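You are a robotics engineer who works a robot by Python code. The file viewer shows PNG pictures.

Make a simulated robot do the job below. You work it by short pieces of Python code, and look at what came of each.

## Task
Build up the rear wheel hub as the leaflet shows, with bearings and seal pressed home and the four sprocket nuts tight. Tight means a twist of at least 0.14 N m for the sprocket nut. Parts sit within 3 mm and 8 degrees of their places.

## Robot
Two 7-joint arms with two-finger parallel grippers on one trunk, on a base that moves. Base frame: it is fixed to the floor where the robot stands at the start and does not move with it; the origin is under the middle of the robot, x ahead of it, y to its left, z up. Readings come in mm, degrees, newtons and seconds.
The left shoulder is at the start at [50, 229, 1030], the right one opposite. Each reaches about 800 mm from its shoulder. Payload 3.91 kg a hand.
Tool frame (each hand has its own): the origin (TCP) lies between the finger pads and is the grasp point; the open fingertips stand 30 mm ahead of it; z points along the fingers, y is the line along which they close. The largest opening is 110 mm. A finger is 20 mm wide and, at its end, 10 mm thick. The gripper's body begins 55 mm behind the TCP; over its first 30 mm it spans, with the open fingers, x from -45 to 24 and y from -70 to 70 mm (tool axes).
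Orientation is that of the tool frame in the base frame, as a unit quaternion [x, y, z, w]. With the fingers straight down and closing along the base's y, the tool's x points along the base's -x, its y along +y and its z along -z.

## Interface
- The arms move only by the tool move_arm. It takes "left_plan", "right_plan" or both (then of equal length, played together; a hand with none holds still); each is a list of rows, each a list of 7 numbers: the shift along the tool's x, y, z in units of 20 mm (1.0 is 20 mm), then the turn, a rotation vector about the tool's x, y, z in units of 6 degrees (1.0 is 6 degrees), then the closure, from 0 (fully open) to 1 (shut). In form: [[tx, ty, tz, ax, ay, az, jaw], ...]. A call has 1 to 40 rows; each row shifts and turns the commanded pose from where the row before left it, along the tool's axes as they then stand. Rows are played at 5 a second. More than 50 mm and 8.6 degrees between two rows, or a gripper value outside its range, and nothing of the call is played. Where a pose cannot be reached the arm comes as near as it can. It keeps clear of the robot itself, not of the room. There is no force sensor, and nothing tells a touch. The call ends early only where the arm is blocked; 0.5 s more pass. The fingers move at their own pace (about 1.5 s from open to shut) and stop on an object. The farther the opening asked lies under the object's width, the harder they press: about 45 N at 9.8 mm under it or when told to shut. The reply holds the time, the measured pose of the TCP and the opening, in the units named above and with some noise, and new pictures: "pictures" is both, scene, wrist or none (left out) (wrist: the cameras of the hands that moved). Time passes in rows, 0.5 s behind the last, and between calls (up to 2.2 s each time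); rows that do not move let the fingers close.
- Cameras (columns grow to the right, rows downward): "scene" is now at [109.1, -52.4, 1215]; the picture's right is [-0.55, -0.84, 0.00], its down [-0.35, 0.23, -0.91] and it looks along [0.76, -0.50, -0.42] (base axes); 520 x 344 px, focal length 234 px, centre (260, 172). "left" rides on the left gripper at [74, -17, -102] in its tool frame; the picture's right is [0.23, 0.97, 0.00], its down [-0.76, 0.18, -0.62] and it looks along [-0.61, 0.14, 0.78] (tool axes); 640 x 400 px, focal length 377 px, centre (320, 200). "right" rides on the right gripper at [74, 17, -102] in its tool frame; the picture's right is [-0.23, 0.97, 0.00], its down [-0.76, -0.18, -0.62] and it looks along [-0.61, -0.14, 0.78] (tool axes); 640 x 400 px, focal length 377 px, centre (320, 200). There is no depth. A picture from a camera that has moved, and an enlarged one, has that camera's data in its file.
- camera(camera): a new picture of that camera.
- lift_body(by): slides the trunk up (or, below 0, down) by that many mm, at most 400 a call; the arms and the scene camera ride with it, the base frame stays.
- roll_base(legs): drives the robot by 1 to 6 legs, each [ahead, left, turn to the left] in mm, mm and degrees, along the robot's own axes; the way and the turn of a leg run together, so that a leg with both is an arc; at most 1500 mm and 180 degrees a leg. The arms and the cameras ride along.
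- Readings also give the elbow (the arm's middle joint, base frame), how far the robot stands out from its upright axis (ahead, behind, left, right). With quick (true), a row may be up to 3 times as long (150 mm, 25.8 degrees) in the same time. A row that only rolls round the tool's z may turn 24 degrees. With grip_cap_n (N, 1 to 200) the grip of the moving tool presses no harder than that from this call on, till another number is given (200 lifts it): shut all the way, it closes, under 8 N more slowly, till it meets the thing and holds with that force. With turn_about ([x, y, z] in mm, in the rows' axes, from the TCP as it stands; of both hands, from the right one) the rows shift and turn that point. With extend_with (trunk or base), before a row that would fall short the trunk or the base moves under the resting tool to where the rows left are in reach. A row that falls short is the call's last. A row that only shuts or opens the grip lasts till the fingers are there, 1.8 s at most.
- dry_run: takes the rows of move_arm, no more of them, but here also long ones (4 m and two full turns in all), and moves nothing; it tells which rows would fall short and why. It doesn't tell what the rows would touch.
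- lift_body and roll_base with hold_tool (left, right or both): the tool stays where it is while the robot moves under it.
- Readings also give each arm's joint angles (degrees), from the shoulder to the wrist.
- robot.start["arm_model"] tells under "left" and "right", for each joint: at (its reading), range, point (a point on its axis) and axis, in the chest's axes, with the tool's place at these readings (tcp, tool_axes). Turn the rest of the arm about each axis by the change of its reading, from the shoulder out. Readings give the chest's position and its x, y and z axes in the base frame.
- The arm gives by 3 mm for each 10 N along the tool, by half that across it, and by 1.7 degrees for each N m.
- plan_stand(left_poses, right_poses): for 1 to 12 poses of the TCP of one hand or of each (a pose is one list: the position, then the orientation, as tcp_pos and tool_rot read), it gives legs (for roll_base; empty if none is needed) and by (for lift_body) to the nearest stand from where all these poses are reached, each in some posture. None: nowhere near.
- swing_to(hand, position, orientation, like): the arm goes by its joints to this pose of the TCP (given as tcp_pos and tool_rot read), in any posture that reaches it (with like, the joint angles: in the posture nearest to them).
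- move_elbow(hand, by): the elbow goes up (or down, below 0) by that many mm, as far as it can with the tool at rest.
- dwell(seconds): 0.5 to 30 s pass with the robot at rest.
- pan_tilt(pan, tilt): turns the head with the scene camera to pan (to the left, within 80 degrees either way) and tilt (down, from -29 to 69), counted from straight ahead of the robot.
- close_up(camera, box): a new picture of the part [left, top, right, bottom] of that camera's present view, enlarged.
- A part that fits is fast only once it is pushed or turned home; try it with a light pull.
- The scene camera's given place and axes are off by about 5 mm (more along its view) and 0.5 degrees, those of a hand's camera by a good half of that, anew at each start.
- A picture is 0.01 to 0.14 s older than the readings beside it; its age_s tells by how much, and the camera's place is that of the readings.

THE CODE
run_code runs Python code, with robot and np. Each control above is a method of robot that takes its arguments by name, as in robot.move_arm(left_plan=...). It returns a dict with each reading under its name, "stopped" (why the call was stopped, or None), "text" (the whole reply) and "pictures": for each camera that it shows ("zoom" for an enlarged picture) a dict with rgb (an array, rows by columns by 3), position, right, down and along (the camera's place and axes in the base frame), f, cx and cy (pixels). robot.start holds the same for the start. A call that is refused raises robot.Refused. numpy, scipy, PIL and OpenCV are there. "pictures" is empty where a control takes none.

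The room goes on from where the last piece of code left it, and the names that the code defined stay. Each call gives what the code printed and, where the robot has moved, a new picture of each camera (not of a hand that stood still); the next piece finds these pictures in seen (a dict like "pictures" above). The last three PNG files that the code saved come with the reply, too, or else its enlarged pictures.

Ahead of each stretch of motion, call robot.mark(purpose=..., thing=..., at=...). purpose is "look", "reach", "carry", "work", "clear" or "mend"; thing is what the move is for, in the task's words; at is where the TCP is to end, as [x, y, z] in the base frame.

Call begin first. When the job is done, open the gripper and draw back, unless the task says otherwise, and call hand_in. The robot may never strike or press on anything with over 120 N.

Request:
begin()

```text
The code runs in /workdir/runs/start0.
t: 0.0
left_tcp_pos: [399.6, 317.7, 1084.6]
left_tool_rot: [-0.001, 1.0, -0.001, 0.0]
left_opening: 110.1
left_joint angles: [129.0, 59.1, -95.3, 96.6, -65.5, 115.2, -137.8]
left_elbow: [185.6, 484.3, 1141.8]
right_tcp_pos: [281.0, -386.1, 1039.8]
right_tool_rot: [0.0, 1.0, -0.001, 0.0]
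right_opening: 109.9
right_joint angles: [16.9, 103.2, 16.7, 119.2, -60.5, 111.7, -145.1]
right_elbow: [43.5, -527.3, 1108.9]
trunk travel left (down, up): [-250.0, 253.0]
robot x, y, heading: [1.6, -0.5, -0.2]
stands out: [447.0, 295.0, 549.0, 598.0]
chest position: [-0.1, 0.2, 1031.0]
chest axes: [[1.0, 0.0, 0.0], [0.0, 1.0, 0.0], [0.0, 0.0, 1.0]]
head pan, tilt: [-33.3, 24.6]
at 0 s; pictures: scene, right, left
```

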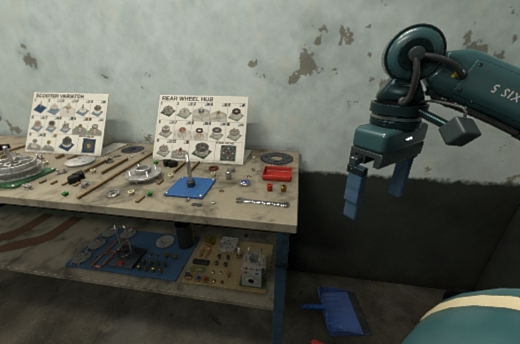

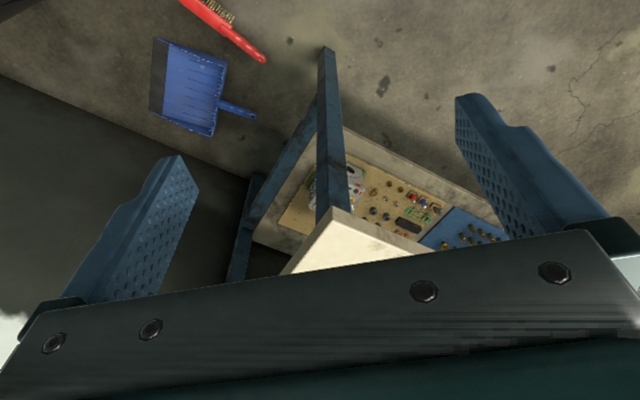

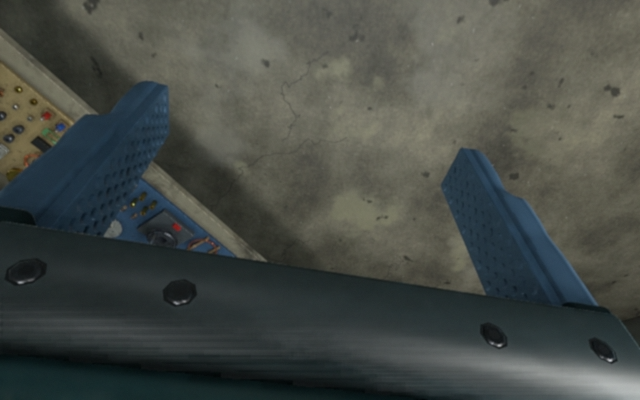

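```python
from PIL import Image
import json
print(robot.start.keys())
print(robot.start['arm_model'])
def save(p,name):
    Image.fromarray(np.asarray(p['rgb']).astype(np.uint8)).save(name)
r=robot.close_up(camera='scene',box=[150,88,260,170])
print(r['text']); p=r['pictures']['zoom']; print(p['rgb'].shape,{k:v for k,v in p.items() if k!='rgb'})
save(p,'a.png')
r=robot.close_up(camera='scene',box=[120,140,305,225])
save(r['pictures']['zoom'],'b.png')
r=robot.close_up(camera='scene',box=[0,85,160,210])
save(r['pictures']['zoom'],'c.png')
```

```text
dict_keys(['stopped', 'text', 't', 'left_tcp_pos', 'left_tool_rot', 'left_opening', 'left_joint angles', 'left_elbow', 'right_tcp_pos', 'right_tool_rot', 'right_opening', 'right_joint angles', 'right_elbow', 'trunk travel left (down, up)', 'robot x, y, heading', 'stands out', 'chest position', 'chest axes', 'head pan, tilt', 'pictures', 'arm_model'])
{'left': {'at': [129.04, 59.12, -95.28, 96.63, -65.47, 115.16, -137.8], 'range': [[-66.0, 170.0], [-23.0, 147.0], [-147.0, 147.0], [2.0, 144.0], [-164.0, 164.0], [-115.0, 115.0], [-172.0, 172.0]], 'point': [[50.0, 164.6, 0.0], [50.0, 229.0, 0.0], [87.1, 308.8, 30.1], [188.0, 484.8, 109.5], [262.0, 442.5, 158.0], [398.9, 318.7, 245.0], [398.9, 318.6, 190.0]], 'axis': [[0.0, -1.0, 0.0], [-0.6299, 0.0, 0.7767], [-0.3986, -0.8583, -0.3233], [0.5659, 0.0472, -0.8231], [-0.6709, 0.6067, -0.4264], [0.6709, 0.7416, -0.0005], [-0.0007, 0.0013, 1.0]], 'slides': [False, False, False, False, False, False, False], 'tcp': [399.0, 318.5, 55.0], 'tool_axes': [[-1.0, -0.0011, -0.0007], [-0.0011, 1.0, -0.0013], [0.0007, -0.0013, -1.0]]}, 'right': {'at': [16.91, 103.21, 16.69, 119.17, -60.51, 111.72, -145.07], 'range': [[-66.0, 170.0], [-23.0, 147.0], [-147.0, 147.0], [2.0, 144.0], [-164.0, 164.0],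 [-115.0, 115.0], [-172.0, 172.0]], 'point': [[50.0, -164.6, 0.0], [50.0, -229.0, 0.0], [43.8, -319.5, 20.3], [46.1, -529.5, 78.7], [126.2, -494.8, 123.4], [281.6, -386.3, 198.9], [281.6, -386.3, 143.9]], 'axis': [[0.0, -1.0, 0.0], [-0.9568, 0.0, -0.2908], [-0.0665, -0.9735, 0.2186], [-0.5459, 0.2189, 0.8087], [0.7617, 0.5317, 0.3703], [-0.5725, 0.8199, 0.0003], [0.0, 0.0003, -1.0]], 'slides': [False, False, False, False, False, False, False], 'tcp': [281.6, -386.3, 8.9], 'tool_axes': [[-1.0, 0.0001, 0.0], [0.0001, 1.0, 0.0003], [0.0, 0.0003, -1.0]]}}
4.19 times; it has an f, cx and cy of its own
(344, 520, 3) {'position': array([ 109.1,  -52.4, 1215. ]), 'right': array([-0.5488, -0.836 ,  0.    ]), 'down': array([-0.3484,  0.2287, -0.909 ]), 'along': array([ 0.7599, -0.4989, -0.4167]), 'f': 983.6, 'cx': 490.7, 'cy': 352.4, 'age_s': 0.102}
at 0 s; pictures: a.png, b.png, c.png
```

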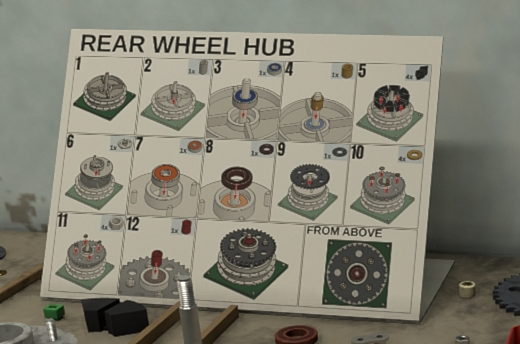

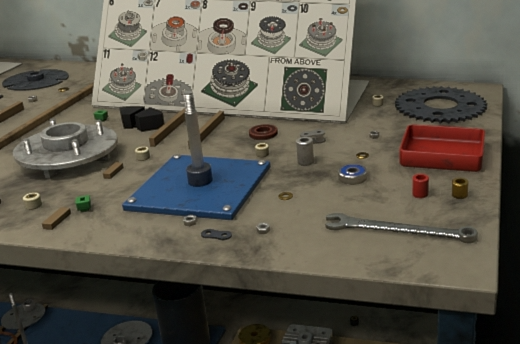

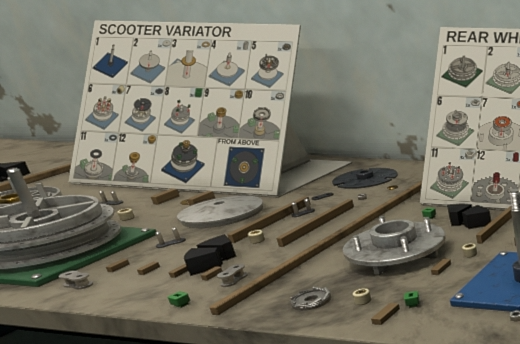

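```python
def zoom(box,name,cam='scene',scale=2):
    r=robot.close_up(camera=cam,box=[float(b) for b in box]); p=r['pictures']['zoom']
    im=Image.fromarray(np.asarray(p['rgb']).astype(np.uint8))
    if scale!=1: im=im.resize((int(im.width*scale),int(im.height*scale)),Image.BICUBIC)
    im.save(name); return p
zoom([156,98,210,134],'a.png')
zoom([200,98,254,134],'b.png')
zoom([153,128,213,166],'c.png')
```

```text
at 0 s; pictures: a.png, b.png, c.png
```

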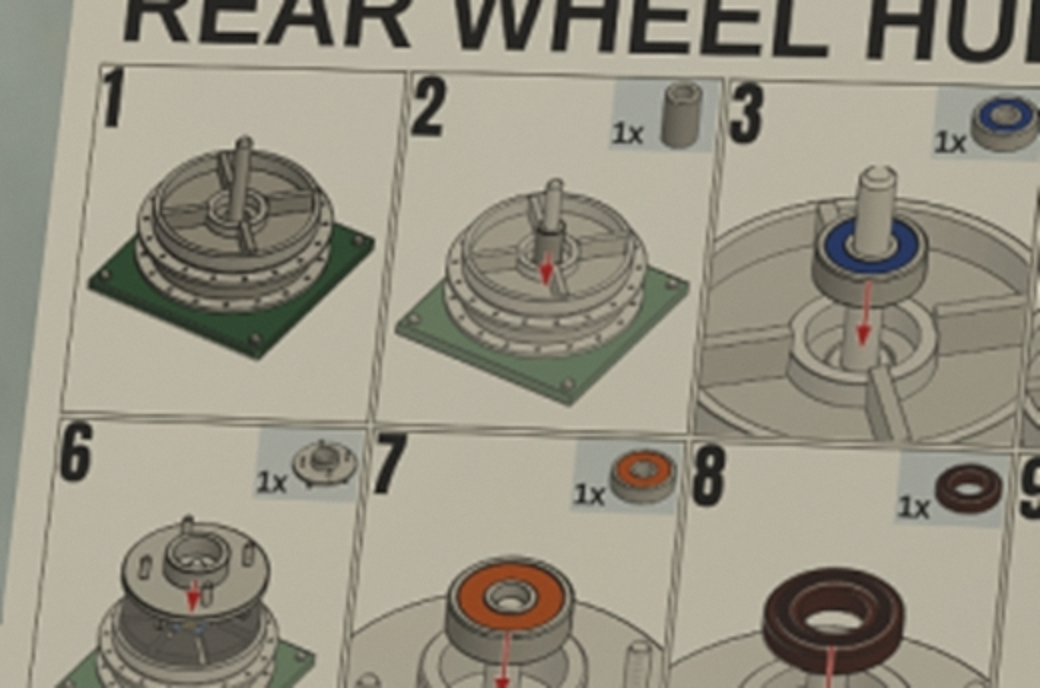

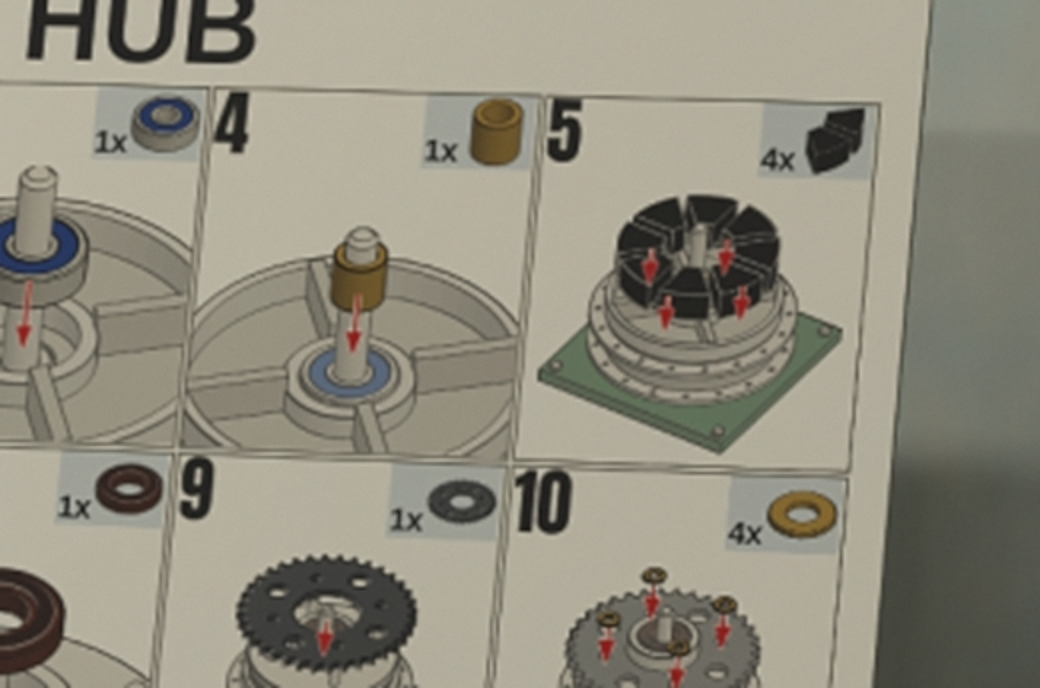

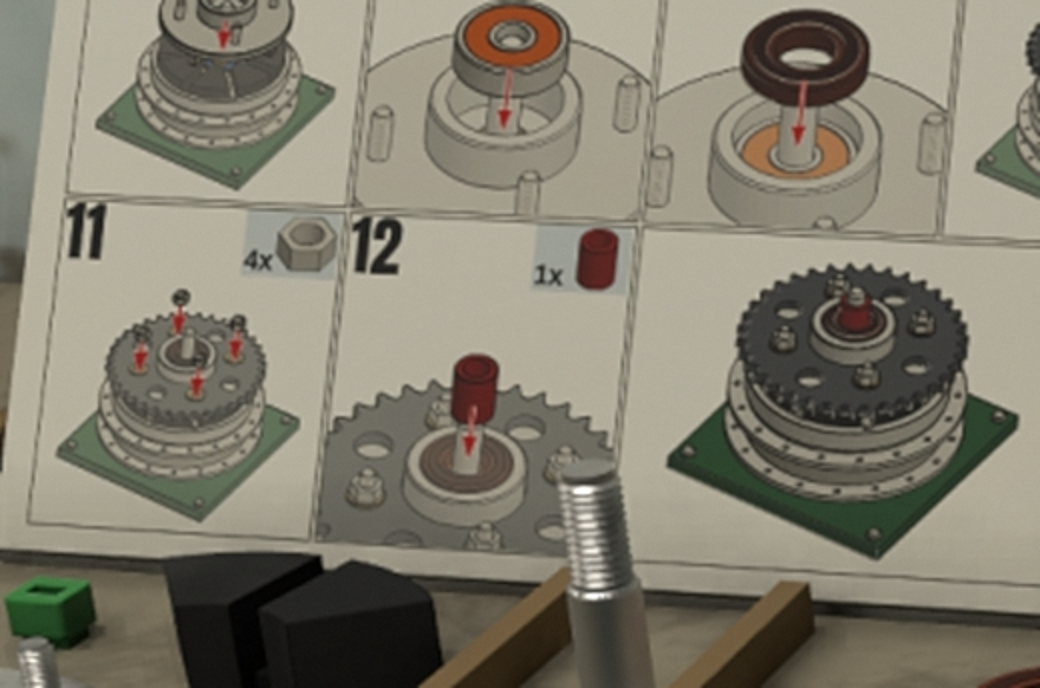

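```python
zoom([195,128,255,168],'a.png')
zoom([153,112,207,148],'b.png')
r=robot.pan_tilt(pan=0,tilt=25)
print(r['text'])
save(r['pictures']['scene'],'c.png')
```

```text
t: 1.4
left_tcp_pos: [399.6, 317.7, 1084.6]
left_tool_rot: [-0.001, 1.0, -0.001, 0.0]
left_opening: 110.1
left_joint angles: [129.0, 59.1, -95.3, 96.6, -65.5, 115.2, -137.8]
left_elbow: [185.6, 484.3, 1141.8]
right_tcp_pos: [281.0, -386.1, 1039.8]
right_tool_rot: [0.0, 1.0, -0.001, 0.0]
right_opening: 109.9
right_joint angles: [16.9, 103.2, 16.7, 119.2, -60.5, 111.7, -145.1]
right_elbow: [43.5, -527.3, 1108.9]
trunk travel left (down, up): [-250.0, 253.0]
robot x, y, heading: [1.6, -0.5, -0.2]
stands out: [447.0, 295.0, 549.0, 598.0]
chest position: [-0.1, 0.2, 1031.0]
chest axes: [[1.0, 0.0, 0.0], [0.0, 1.0, 0.0], [0.0, 0.0, 1.0]]
head pan, tilt: [-0.1, 25.0]
at 1 s; pictures: scene, a.png, b.png, c.png
```

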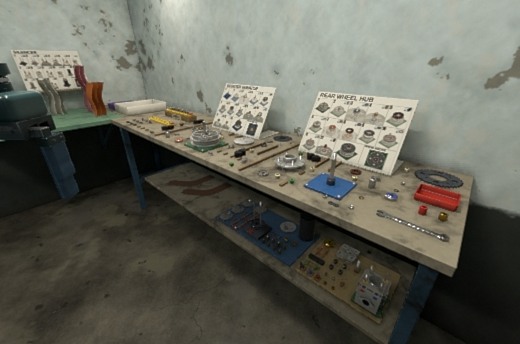

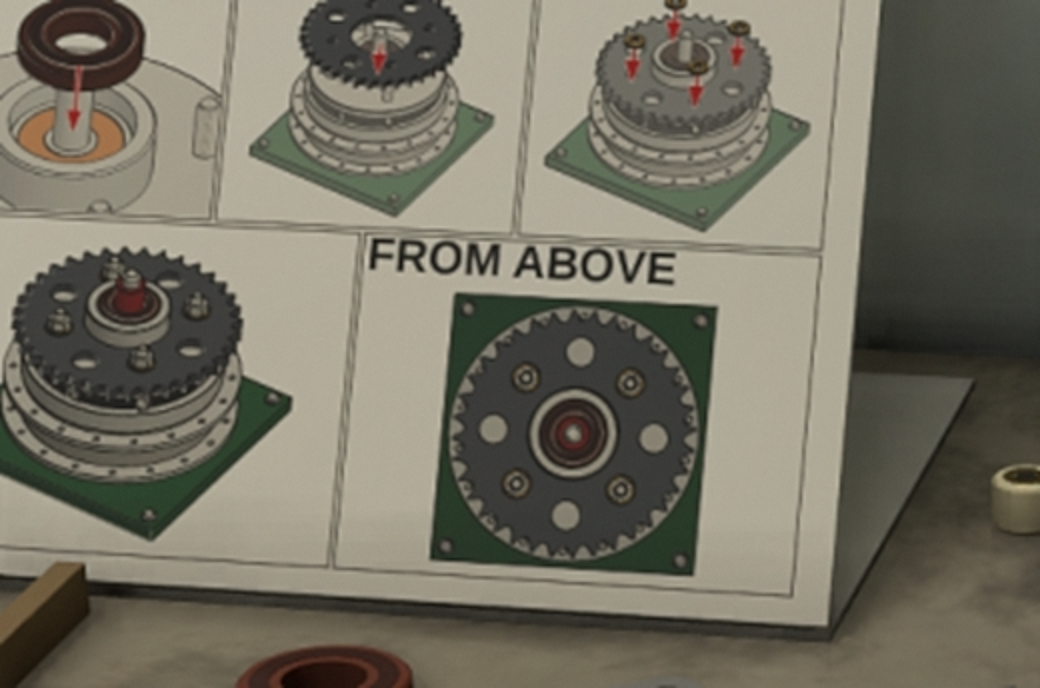

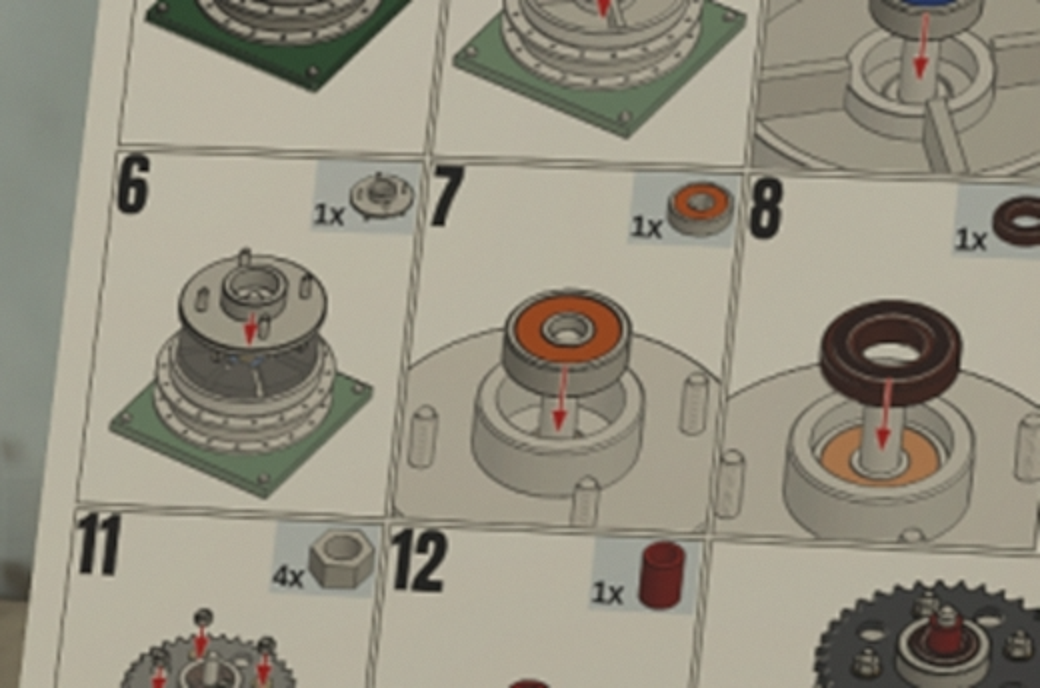

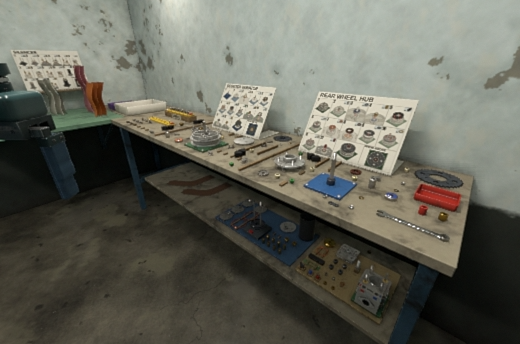

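```python
S1=r['pictures']['scene']; S0=robot.start['pictures']['scene']
print({k:v for k,v in S1.items() if k!='rgb'})
zoom([100,90,200,156],'a.png')
zoom([170,110,270,176],'b.png')
zoom([240,130,350,203],'c.png')
```

```text
{'position': array([ 1.2470e+02, -1.0000e-01,  1.2144e+03]), 'right': array([-0.0018, -1.    ,  0.    ]), 'down': array([-4.229e-01,  8.000e-04, -9.062e-01]), 'along': array([ 0.9062, -0.0016, -0.4229]), 'f': 234.5, 'cx': 260.0, 'cy': 172.0, 'age_s': 0.122}
at 1 s; pictures: a.png, b.png, c.png
```

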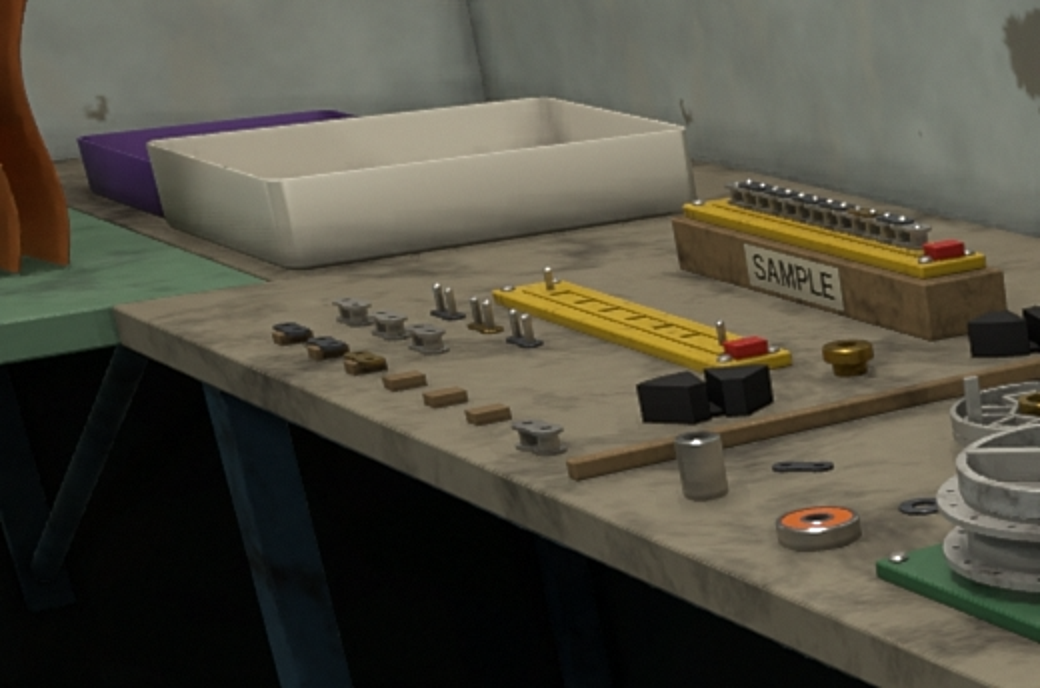

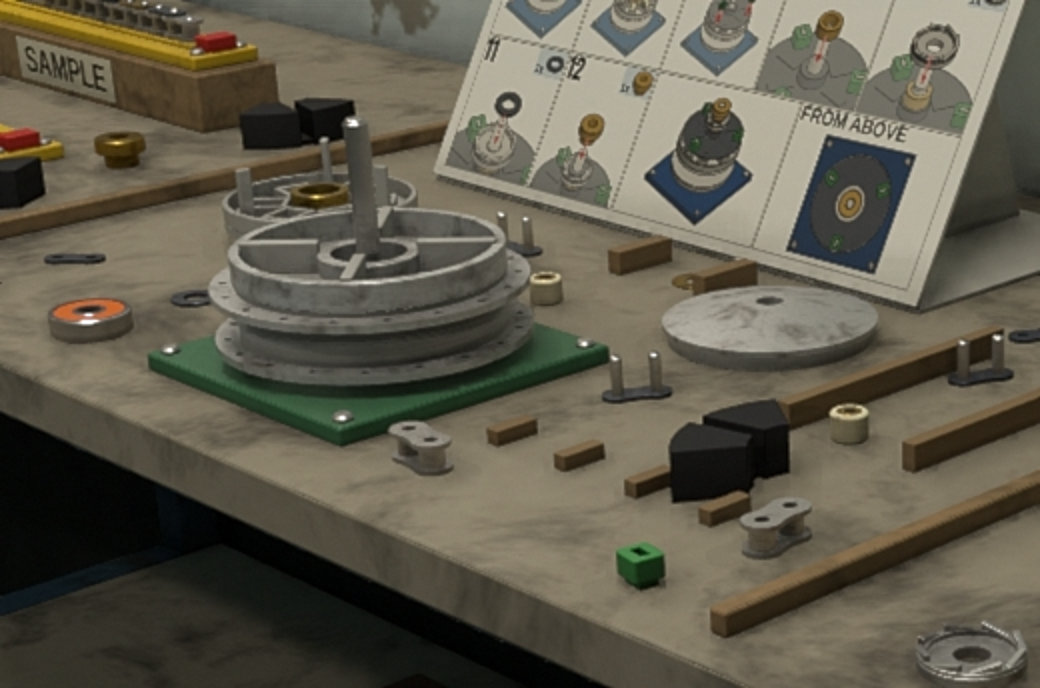

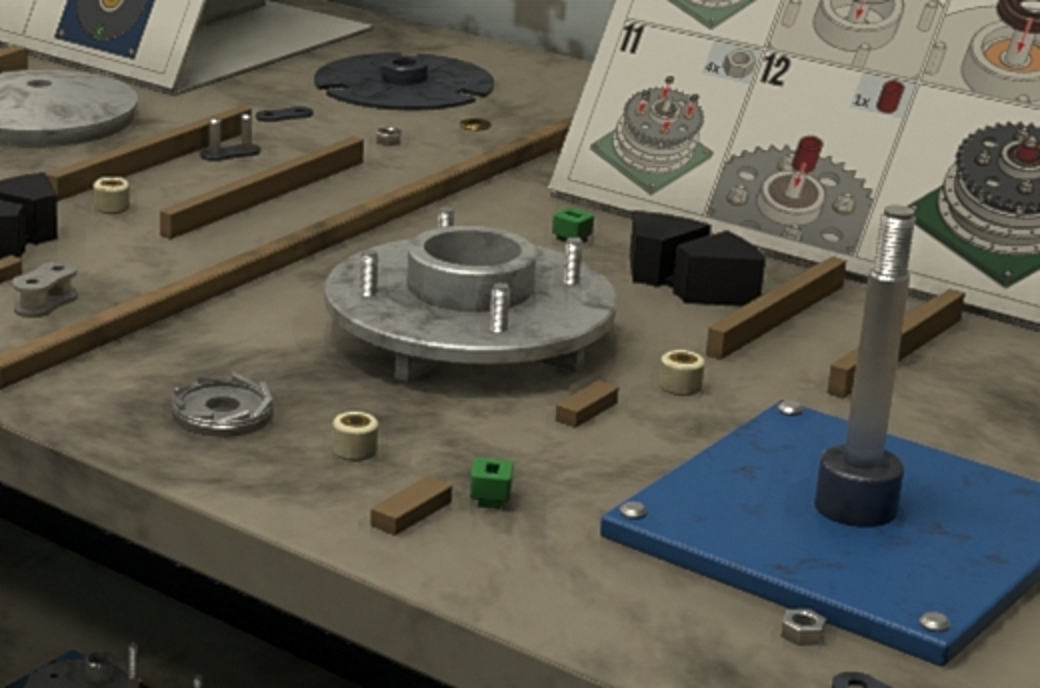

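```python
zoom([320,155,410,215],'a.png')
zoom([370,160,480,250],'b.png')
zoom([225,125,305,178],'c.png')
```

```text
at 1 s; pictures: a.png, b.png, c.png
```

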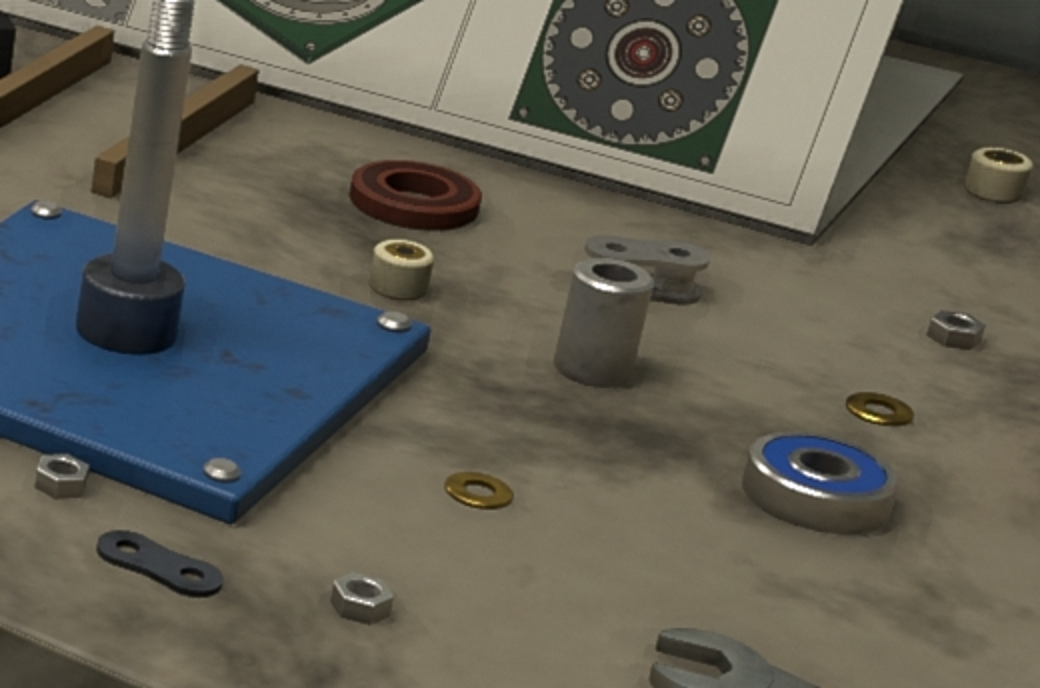

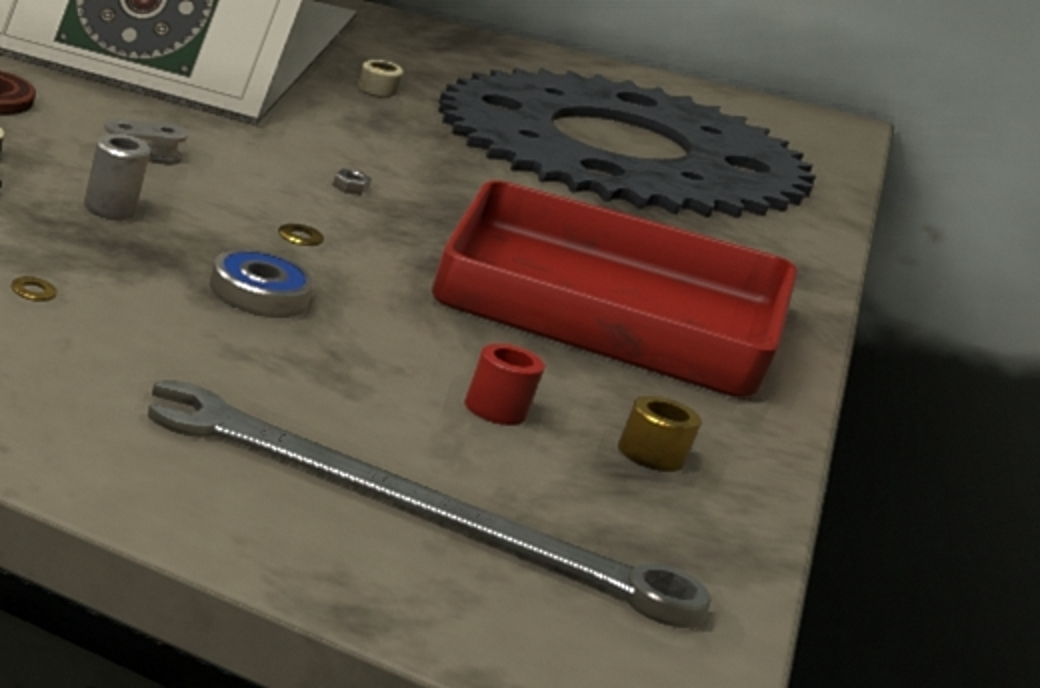

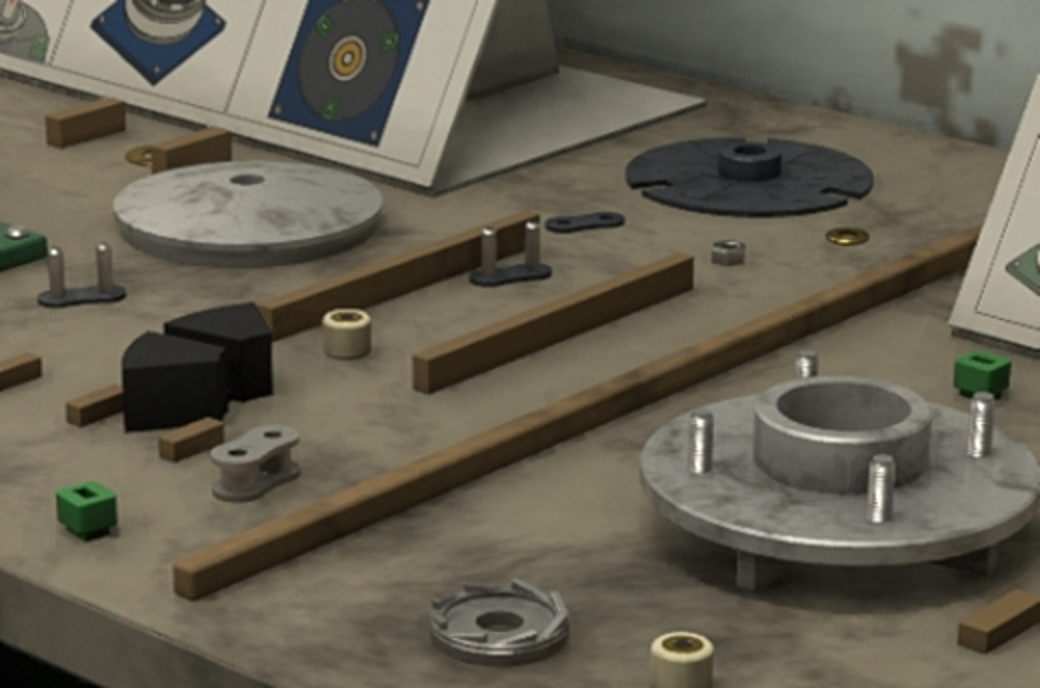

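```python
from scipy.spatial.transform import Rotation as Rot
import cv2
def ray(p,u,v):
    d=np.array(p['along'])+np.array(p['right'])*(u-p['cx'])/p['f']+np.array(p['down'])*(v-p['cy'])/p['f']
    return np.array(p['position'],float),d/np.linalg.norm(d)
def onz(p,u,v,z):
    o,d=ray(p,u,v); return o+d*(z-o[2])/d[2]
def proj(p,X):
    X=np.asarray(X,float)-np.array(p['position']); z=X@np.array(p['along'])
    return np.stack([p['cx']+p['f']*(X@np.array(p['right']))/z,p['cy']+p['f']*(X@np.array(p['down']))/z],-1)
def tri(obs):
    A=np.zeros((3,3));b=np.zeros(3)
    for p,u,v in obs:
        o,d=ray(p,u,v);M=np.eye(3)-np.outer(d,d);A+=M;b+=M@o
    X=np.linalg.solve(A,b)
    return X,[np.round(proj(p,X)-[u,v],1) for p,u,v in obs]
print(tri([(S0,297,226),(S1,453,268)]))
print(tri([(S0,187,173.5-18),(S1,334.5,152.5)]))
for z in (800,850,900):
    print(z,[np.round(onz(S1,u,v,z)) for u,v in [(453,268),(111,119.5),(471,177),(204,141),(290,165),(438,181)]])
print(onz(S1,143,208,0),onz(S0,276,343,0))
```

```text
(array([ 561.9465293 , -493.34775927,  738.4530104 ]), [array([-0.1, -0.3]), array([0. , 0.4])])
(array([ 893.72581771, -261.42790326,  927.78826627]), [array([-0.2, -0.7]), array([-0. ,  0.7])])
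800 [array([ 507., -430.,  800.]), array([2012., 1193.,  800.]), array([ 964., -845.,  800.]), array([1441.,  324.,  800.]), array([1086., -136.,  800.]), array([ 929., -689.,  800.])]
850 [array([ 461., -378.,  850.]), array([1784., 1049.,  850.]), array([ 863., -743.,  850.]), array([1282.,  285.,  850.]), array([ 970., -119.,  850.]), array([ 832., -606.,  850.])]
900 [array([ 414., -327.,  900.]), array([1557.,  905.,  900.]), array([ 761., -641.,  900.]), array([1123.,  246.,  900.]), array([ 854., -103.,  900.]), array([ 735., -523.,  900.])]
[1944.45918676 1074.7967177     0.        ] [ 636.26608866 -490.39750963    0.        ]
at 1 s; pictures: none, as the robot has not moved
```

```python
pa=zoom([60,105,230,218],'a.png')
pb=zoom([330,215,520,344],'b.png')
```

```text
at 1 s; pictures: a.png, b.png
```

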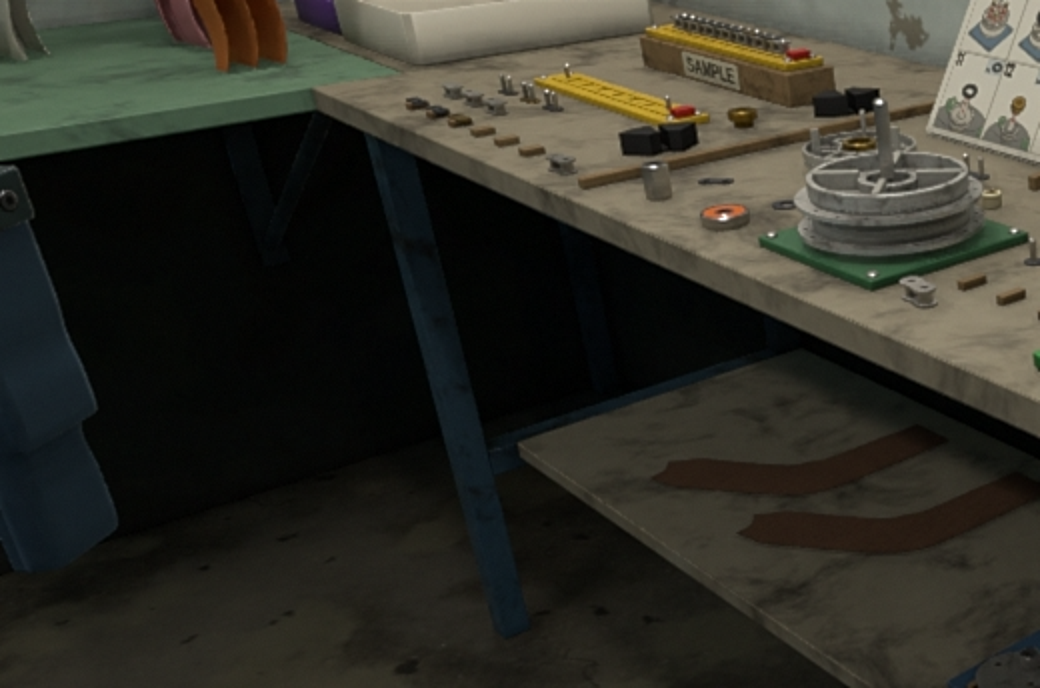

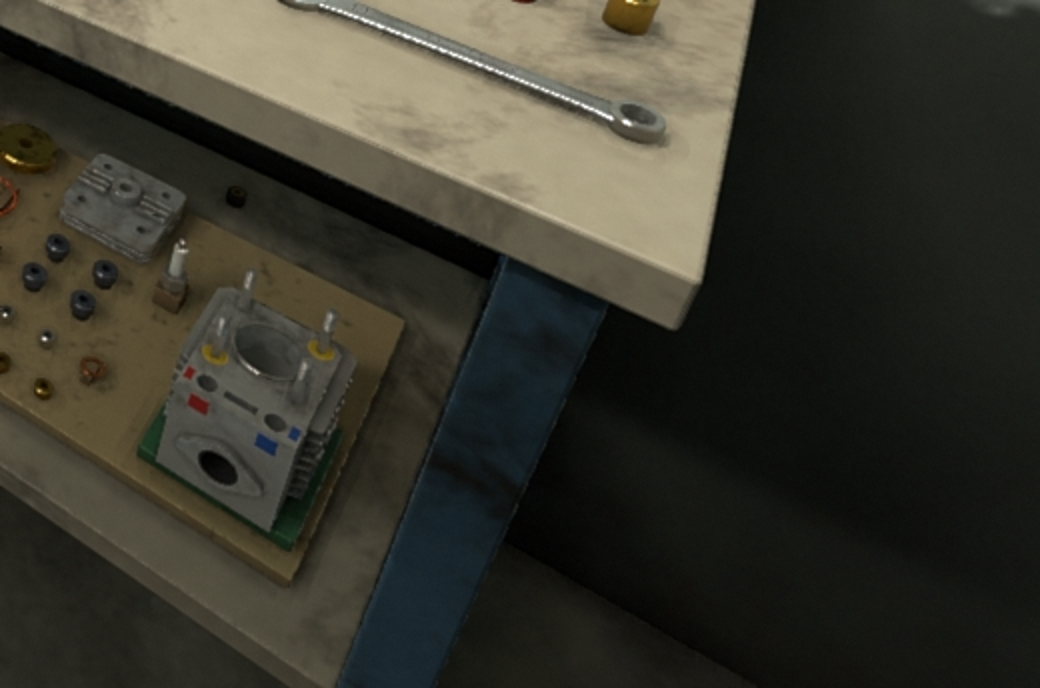

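```python
foot=onz(pa,505/2,638/2,0);print(foot)
for z in (740,760,780,800,820):
    a=onz(pa,315/2,89/2,z); b=onz(pb,698/2,283/2,z); t=(a-b)[:2]; L=np.linalg.norm(t);t/=L; n=np.array([t[1],-t[0]])
    print(z,a.round(),b.round(),L.round(),np.degrees(np.arctan2(n[1],n[0])).round(1),'foot behind edge',((foot-b)[:2]@n).round())
```

```text
[1915.52410039 1066.29223785    0.        ]
740 [2281. 1361.  740.] [ 562. -500.  740.] 2534.0 -42.7 foot behind edge -69.0
760 [2190. 1304.  760.] [ 543. -479.  760.] 2427.0 -42.7 foot behind edge -41.0
780 [2099. 1246.  780.] [ 525. -458.  780.] 2320.0 -42.7 foot behind edge -13.0
800 [2009. 1189.  800.] [ 506. -437.  800.] 2214.0 -42.7 foot behind edge 15.0
820 [1918. 1132.  820.] [ 488. -416.  820.] 2107.0 -42.7 foot behind edge 43.0
at 1 s; pictures: none, as the robot has not moved
```

```python
H=810
th=np.radians(-42.7); N=np.array([np.cos(th),np.sin(th),0]); T=np.array([-np.sin(th),np.cos(th),0])
O=onz(pb,698/2,283/2,H)
def B(X): return np.array([(X-O)@N,(X-O)@T])
def fz(box,u,v):
    # pixel in 2x zoom picture -> scene pixel
    w=max(box[2]-box[0],(box[3]-box[1])*520/344); k=w/1040
    return (box[0]+box[2])/2+(u-520)*k,(box[1]+box[3])/2+(v-344)*k
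b1=[100,90,200,156];b2=[170,110,270,176];b3=[240,130,350,203];b4=[320,155,410,215];b5=[370,160,480,250];b6=[225,125,305,178]
items={'damperA':(b1,705,412),'damperB':(b2,297,138),'damperC':(b2,730,485),'damperD':(b3,697,290),'cylL':(b1,704,490),'orange':(b1,819,537),
'plateFL':(b2,150,365),'plateFR':(b2,340,442),'plateBR':(b2,608,360),'carrier':(b3,470,350),'nut1':(b3,803,634),'nut2':(b4,362,607),'nut3':(b4,955,338),'nut4':(b6,728,258),
'w1':(b4,479,491),'w2':(b4,880,409),'w3':(b6,847,237),'w4':(b6,148,156),'seal':(b4,415,203),'cylR':(b4,597,368),'blue':(b4,817,500),'red':(b5,497,408),'brass':(b5,655,450),'sprocket':(b5,625,138),'spO':(b5,180,410),'spR':(b5,668,598),
'leaf1L':(b2,436,180),'leaf1R':(b2,920,308),'leaf2L':(b3,553,192),'leaf2R':(b4,812,240),'backcorner':(b5,893,122),'blueplate':(b3,858,505)}
for k,(b,u,v) in items.items():
    X=onz(S1,*fz(b,u,v),H); print(k,X.round(),B(X).round())
print(O,B(np.array([0,0,0])))
```

```text
damperA [1661.  612.  810.] [ 152. 1552.]
damperB [1842.  449.  810.] [ 395. 1555.]
damperC [1165.   92.  810.] [139. 834.]
damperD [1111. -246.  810.] [330. 549.]
cylL [1488.  551.  810.] [  66. 1390.]
orange [1399.  457.  810.] [  64. 1260.]
plateFL [1337.  407.  810.] [  53. 1182.]
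plateFR [1222.  283.  810.] [  52. 1012.]
plateBR [1345.  169.  810.] [ 219. 1013.]
carrier [1040. -128.  810.] [197. 587.]
nut1 [ 793. -217.  810.] [ 75. 354.]
nut2 [ 730. -281.  810.] [ 73. 264.]
nut3 [ 882. -525.  810.] [350. 189.]
nut4 [1339. -116.  810.] [408. 799.]
w1 [ 789. -336.  810.] [154. 264.]
w2 [ 837. -476.  810.] [284. 193.]
w3 [1367. -169.  810.] [465. 779.]
w4 [1487.  139.  810.] [ 344. 1087.]
seal [ 984. -390.  810.] [333. 357.]
cylR [ 863. -402.  810.] [252. 266.]
blue [ 784. -431.  810.] [214. 191.]
red [ 701. -480.  810.] [187.  98.]
brass [ 674. -523.  810.] [195.  49.]
sprocket [ 935. -692.  810.] [502. 101.]
spO [ 700. -357.  810.] [102. 188.]
spR [ 593. -469.  810.] [99. 33.]
leaf1L [1722.  329.  810.] [ 389. 1386.]
leaf1R [1436.    6.  810.] [397. 955.]
leaf2L [1251. -198.  810.] [399. 679.]
leaf2R [ 954. -515.  810.] [396. 244.]
backcorner [ 953. -843.  810.] [618.   3.]
blueplate [ 890. -263.  810.] [178. 386.]
[ 497.09724604 -426.10574358  810.        ] [-654.29175172  -23.95997423]
at 1 s; pictures: none, as the robot has not moved
```

```python
pa=zoom([212,80,280,125],'a.png')
pb=zoom([145,118,205,157.7],'b.png')
robot.mark(purpose='look',thing='floor before the bench',at=[281,-386,1040])
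r=robot.pan_tilt(pan=-20,tilt=66)
pc=zoom([0,0,520,344],'c.png')
```

```text
at 3 s; pictures: scene, a.png, b.png, c.png
```

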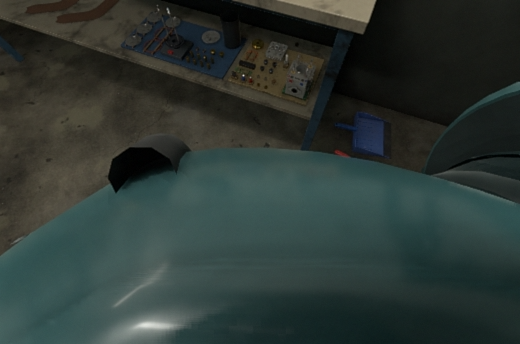

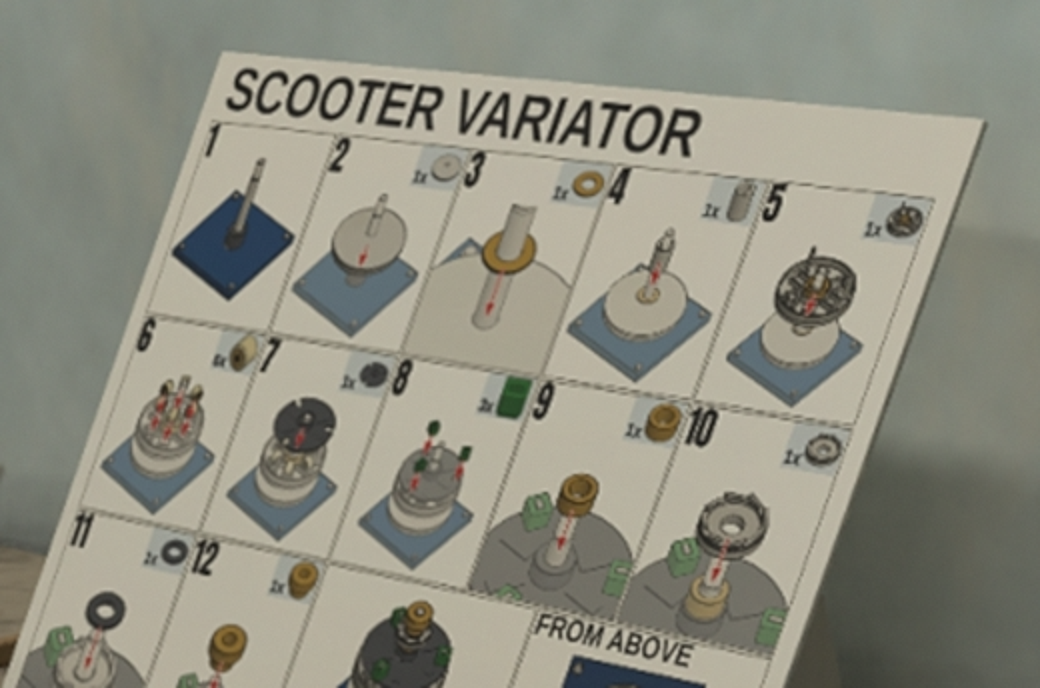

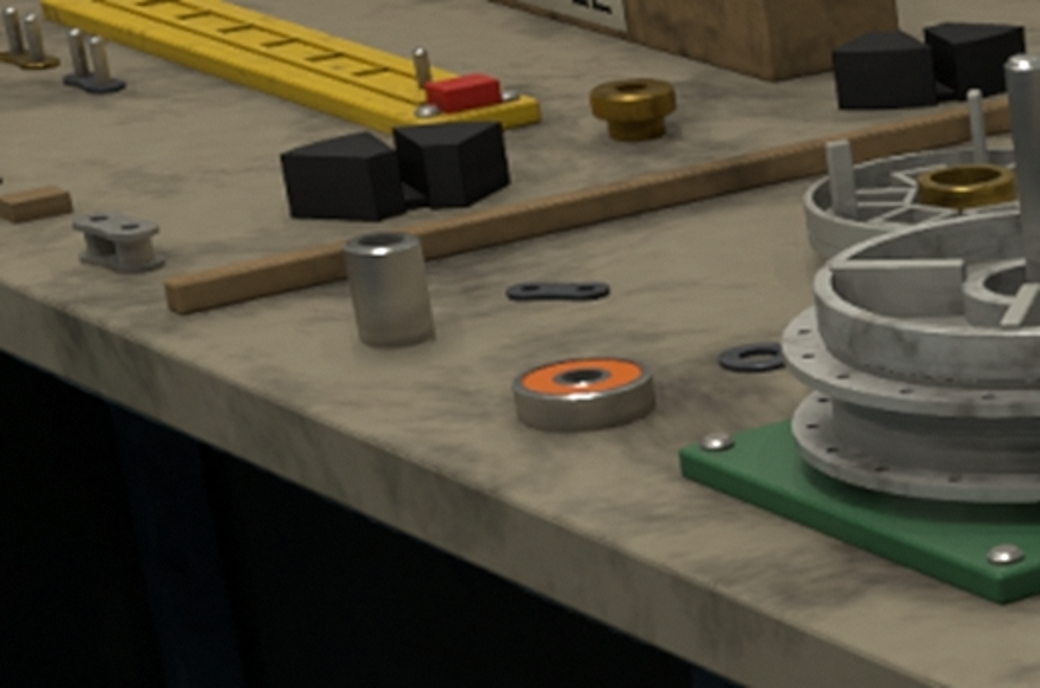

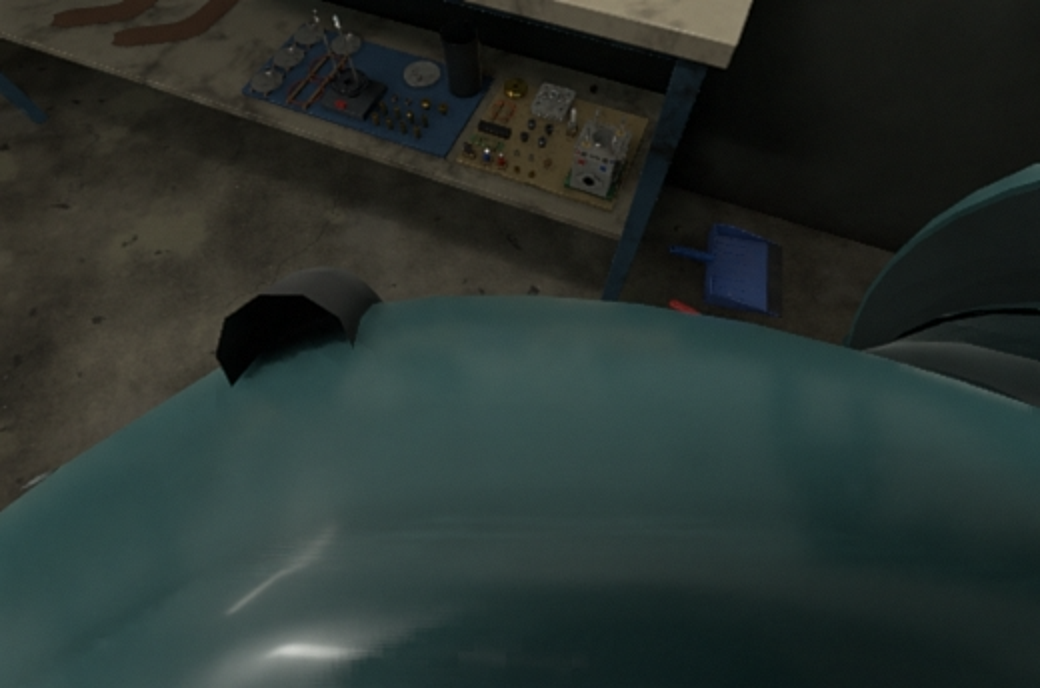

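```python
last={'r':r}
def W(d,s,z=0): 
    X=O+d*N+s*T; return np.array([X[0],X[1],z])
def leg_to(d,s,hd=-42.7):
    x,y,h=last['r']['robot x, y, heading']
    G=W(d,s); dx=np.array([G[0]-x,G[1]-y]); dth=np.radians(hd-h)
    a=np.radians(h)+dth/2
    v=np.array([[np.cos(a),np.sin(a)],[-np.sin(a),np.cos(a)]])@dx/np.sinc(dth/2/np.pi)
    return [float(v[0]),float(v[1]),float(np.degrees(dth))]
lg=leg_to(-460,700);print(lg,W(-460,700))
robot.mark(purpose='look',thing='hub and its parts on the bench',at=list(map(float,W(-180,314,1040))))
r=robot.pan_tilt(pan=0,tilt=30)
r=robot.roll_base(legs=[lg]);last['r']=r
print(r['text']); S2=r['pictures']['scene']
x,y,h=r['robot x, y, heading'];print(B(np.array([x,y,0])))
```

```text
[452.09353031802505, 618.2751185020343, -42.5] [633.74830118 400.28792116   0.        ]
t: 10.3
left_tcp_pos: [1154.6, 361.8, 1084.6]
left_tool_rot: [0.369, 0.929, 0.0, -0.001]
left_opening: 110.1
left_joint angles: [129.0, 59.1, -95.3, 96.6, -65.5, 115.2, -137.8]
left_elbow: [1114.4, 628.4, 1141.8]
right_tcp_pos: [584.8, -68.6, 1038.4]
right_tool_rot: [0.371, 0.929, -0.001, 0.0]
right_opening: 109.9
right_joint angles: [16.9, 103.2, 16.7, 119.2, -60.5, 111.7, -145.1]
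right_elbow: [313.1, -10.3, 1110.4]
trunk travel left (down, up): [-250.0, 253.0]
robot x, y, heading: [647.9, 406.2, -43.6]
stands out: [447.0, 295.0, 548.0, 598.0]
chest position: [645.9, 404.5, 1029.8]
chest axes: [[0.7258, -0.6879, 0.0], [0.6879, 0.7258, 0.0003], [-0.0002, -0.0002, 1.0]]
head pan, tilt: [0.0, 30.1]
[-453.60904342  713.94198442]
at 10 s; pictures: scene, right, left
```

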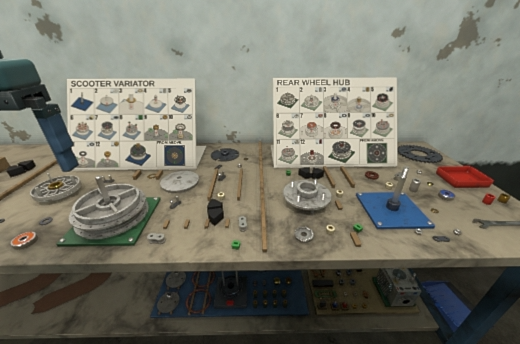

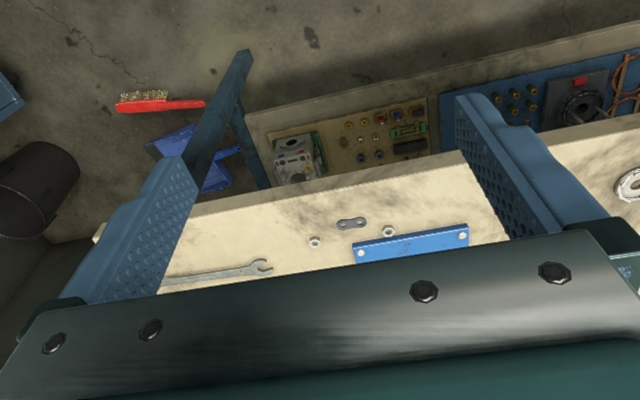

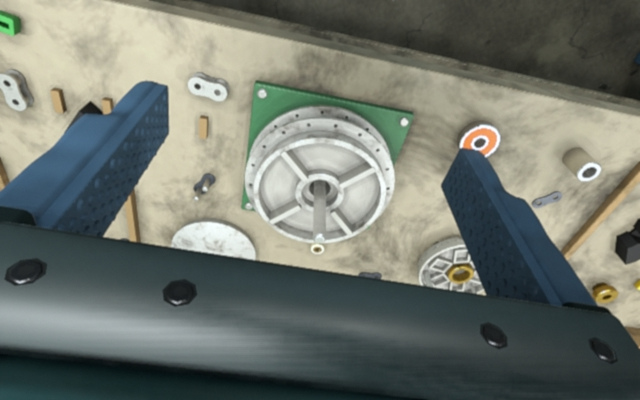

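```python
Z={}
def zoom(box,name,cam='scene',scale=2):
    r=robot.close_up(camera=cam,box=[float(b) for b in box]); p=dict(r['pictures']['zoom'])
    im=Image.fromarray(np.asarray(p['rgb']).astype(np.uint8))
    if scale!=1:
        im=im.resize((int(im.width*scale),int(im.height*scale)),Image.BICUBIC)
        p['f']*=scale;p['cx']*=scale;p['cy']*=scale;p['rgb']=np.asarray(im)
    im.save(name+'.png'); Z[name]=p; return p
zoom([230,70,430,260],'L_hub','left')
zoom([530,125,640,200],'L_cyl','left')
zoom([45,165,175,251],'S_hub')
for k in Z: print(k,{a:b for a,b in Z[k].items() if a!='rgb'})
```

```text
L_hub {'position': array([1088. ,  399.4, 1188.3]), 'right': array([0.5027, 0.8644, 0.0011]), 'down': array([ 0.6753, -0.3935,  0.6239]), 'along': array([ 0.5397, -0.3129, -0.7816]), 'f': 1587.0, 'cx': 597.8, 'cy': 547.4, 'age_s': 0.126}
L_cyl {'position': array([1088. ,  399.4, 1188.3]), 'right': array([0.5027, 0.8644, 0.0011]), 'down': array([ 0.6753, -0.3935,  0.6239]), 'along': array([ 0.5397, -0.3129, -0.7816]), 'f': 4020.4, 'cx': -2133.4, 'cy': 800.0, 'age_s': 0.126}
S_hub {'position': array([ 735.2,  321. , 1206.1]), 'right': array([-6.875e-01, -7.262e-01, -3.000e-04]), 'down': array([-0.3635,  0.3445, -0.8656]), 'along': array([ 0.6287, -0.595 , -0.5008]), 'f': 1875.6, 'cx': 1720.0, 'cy': 56.0, 'age_s': 0.118}
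at 10 s; pictures: L_hub.png, L_cyl.png, S_hub.png
```

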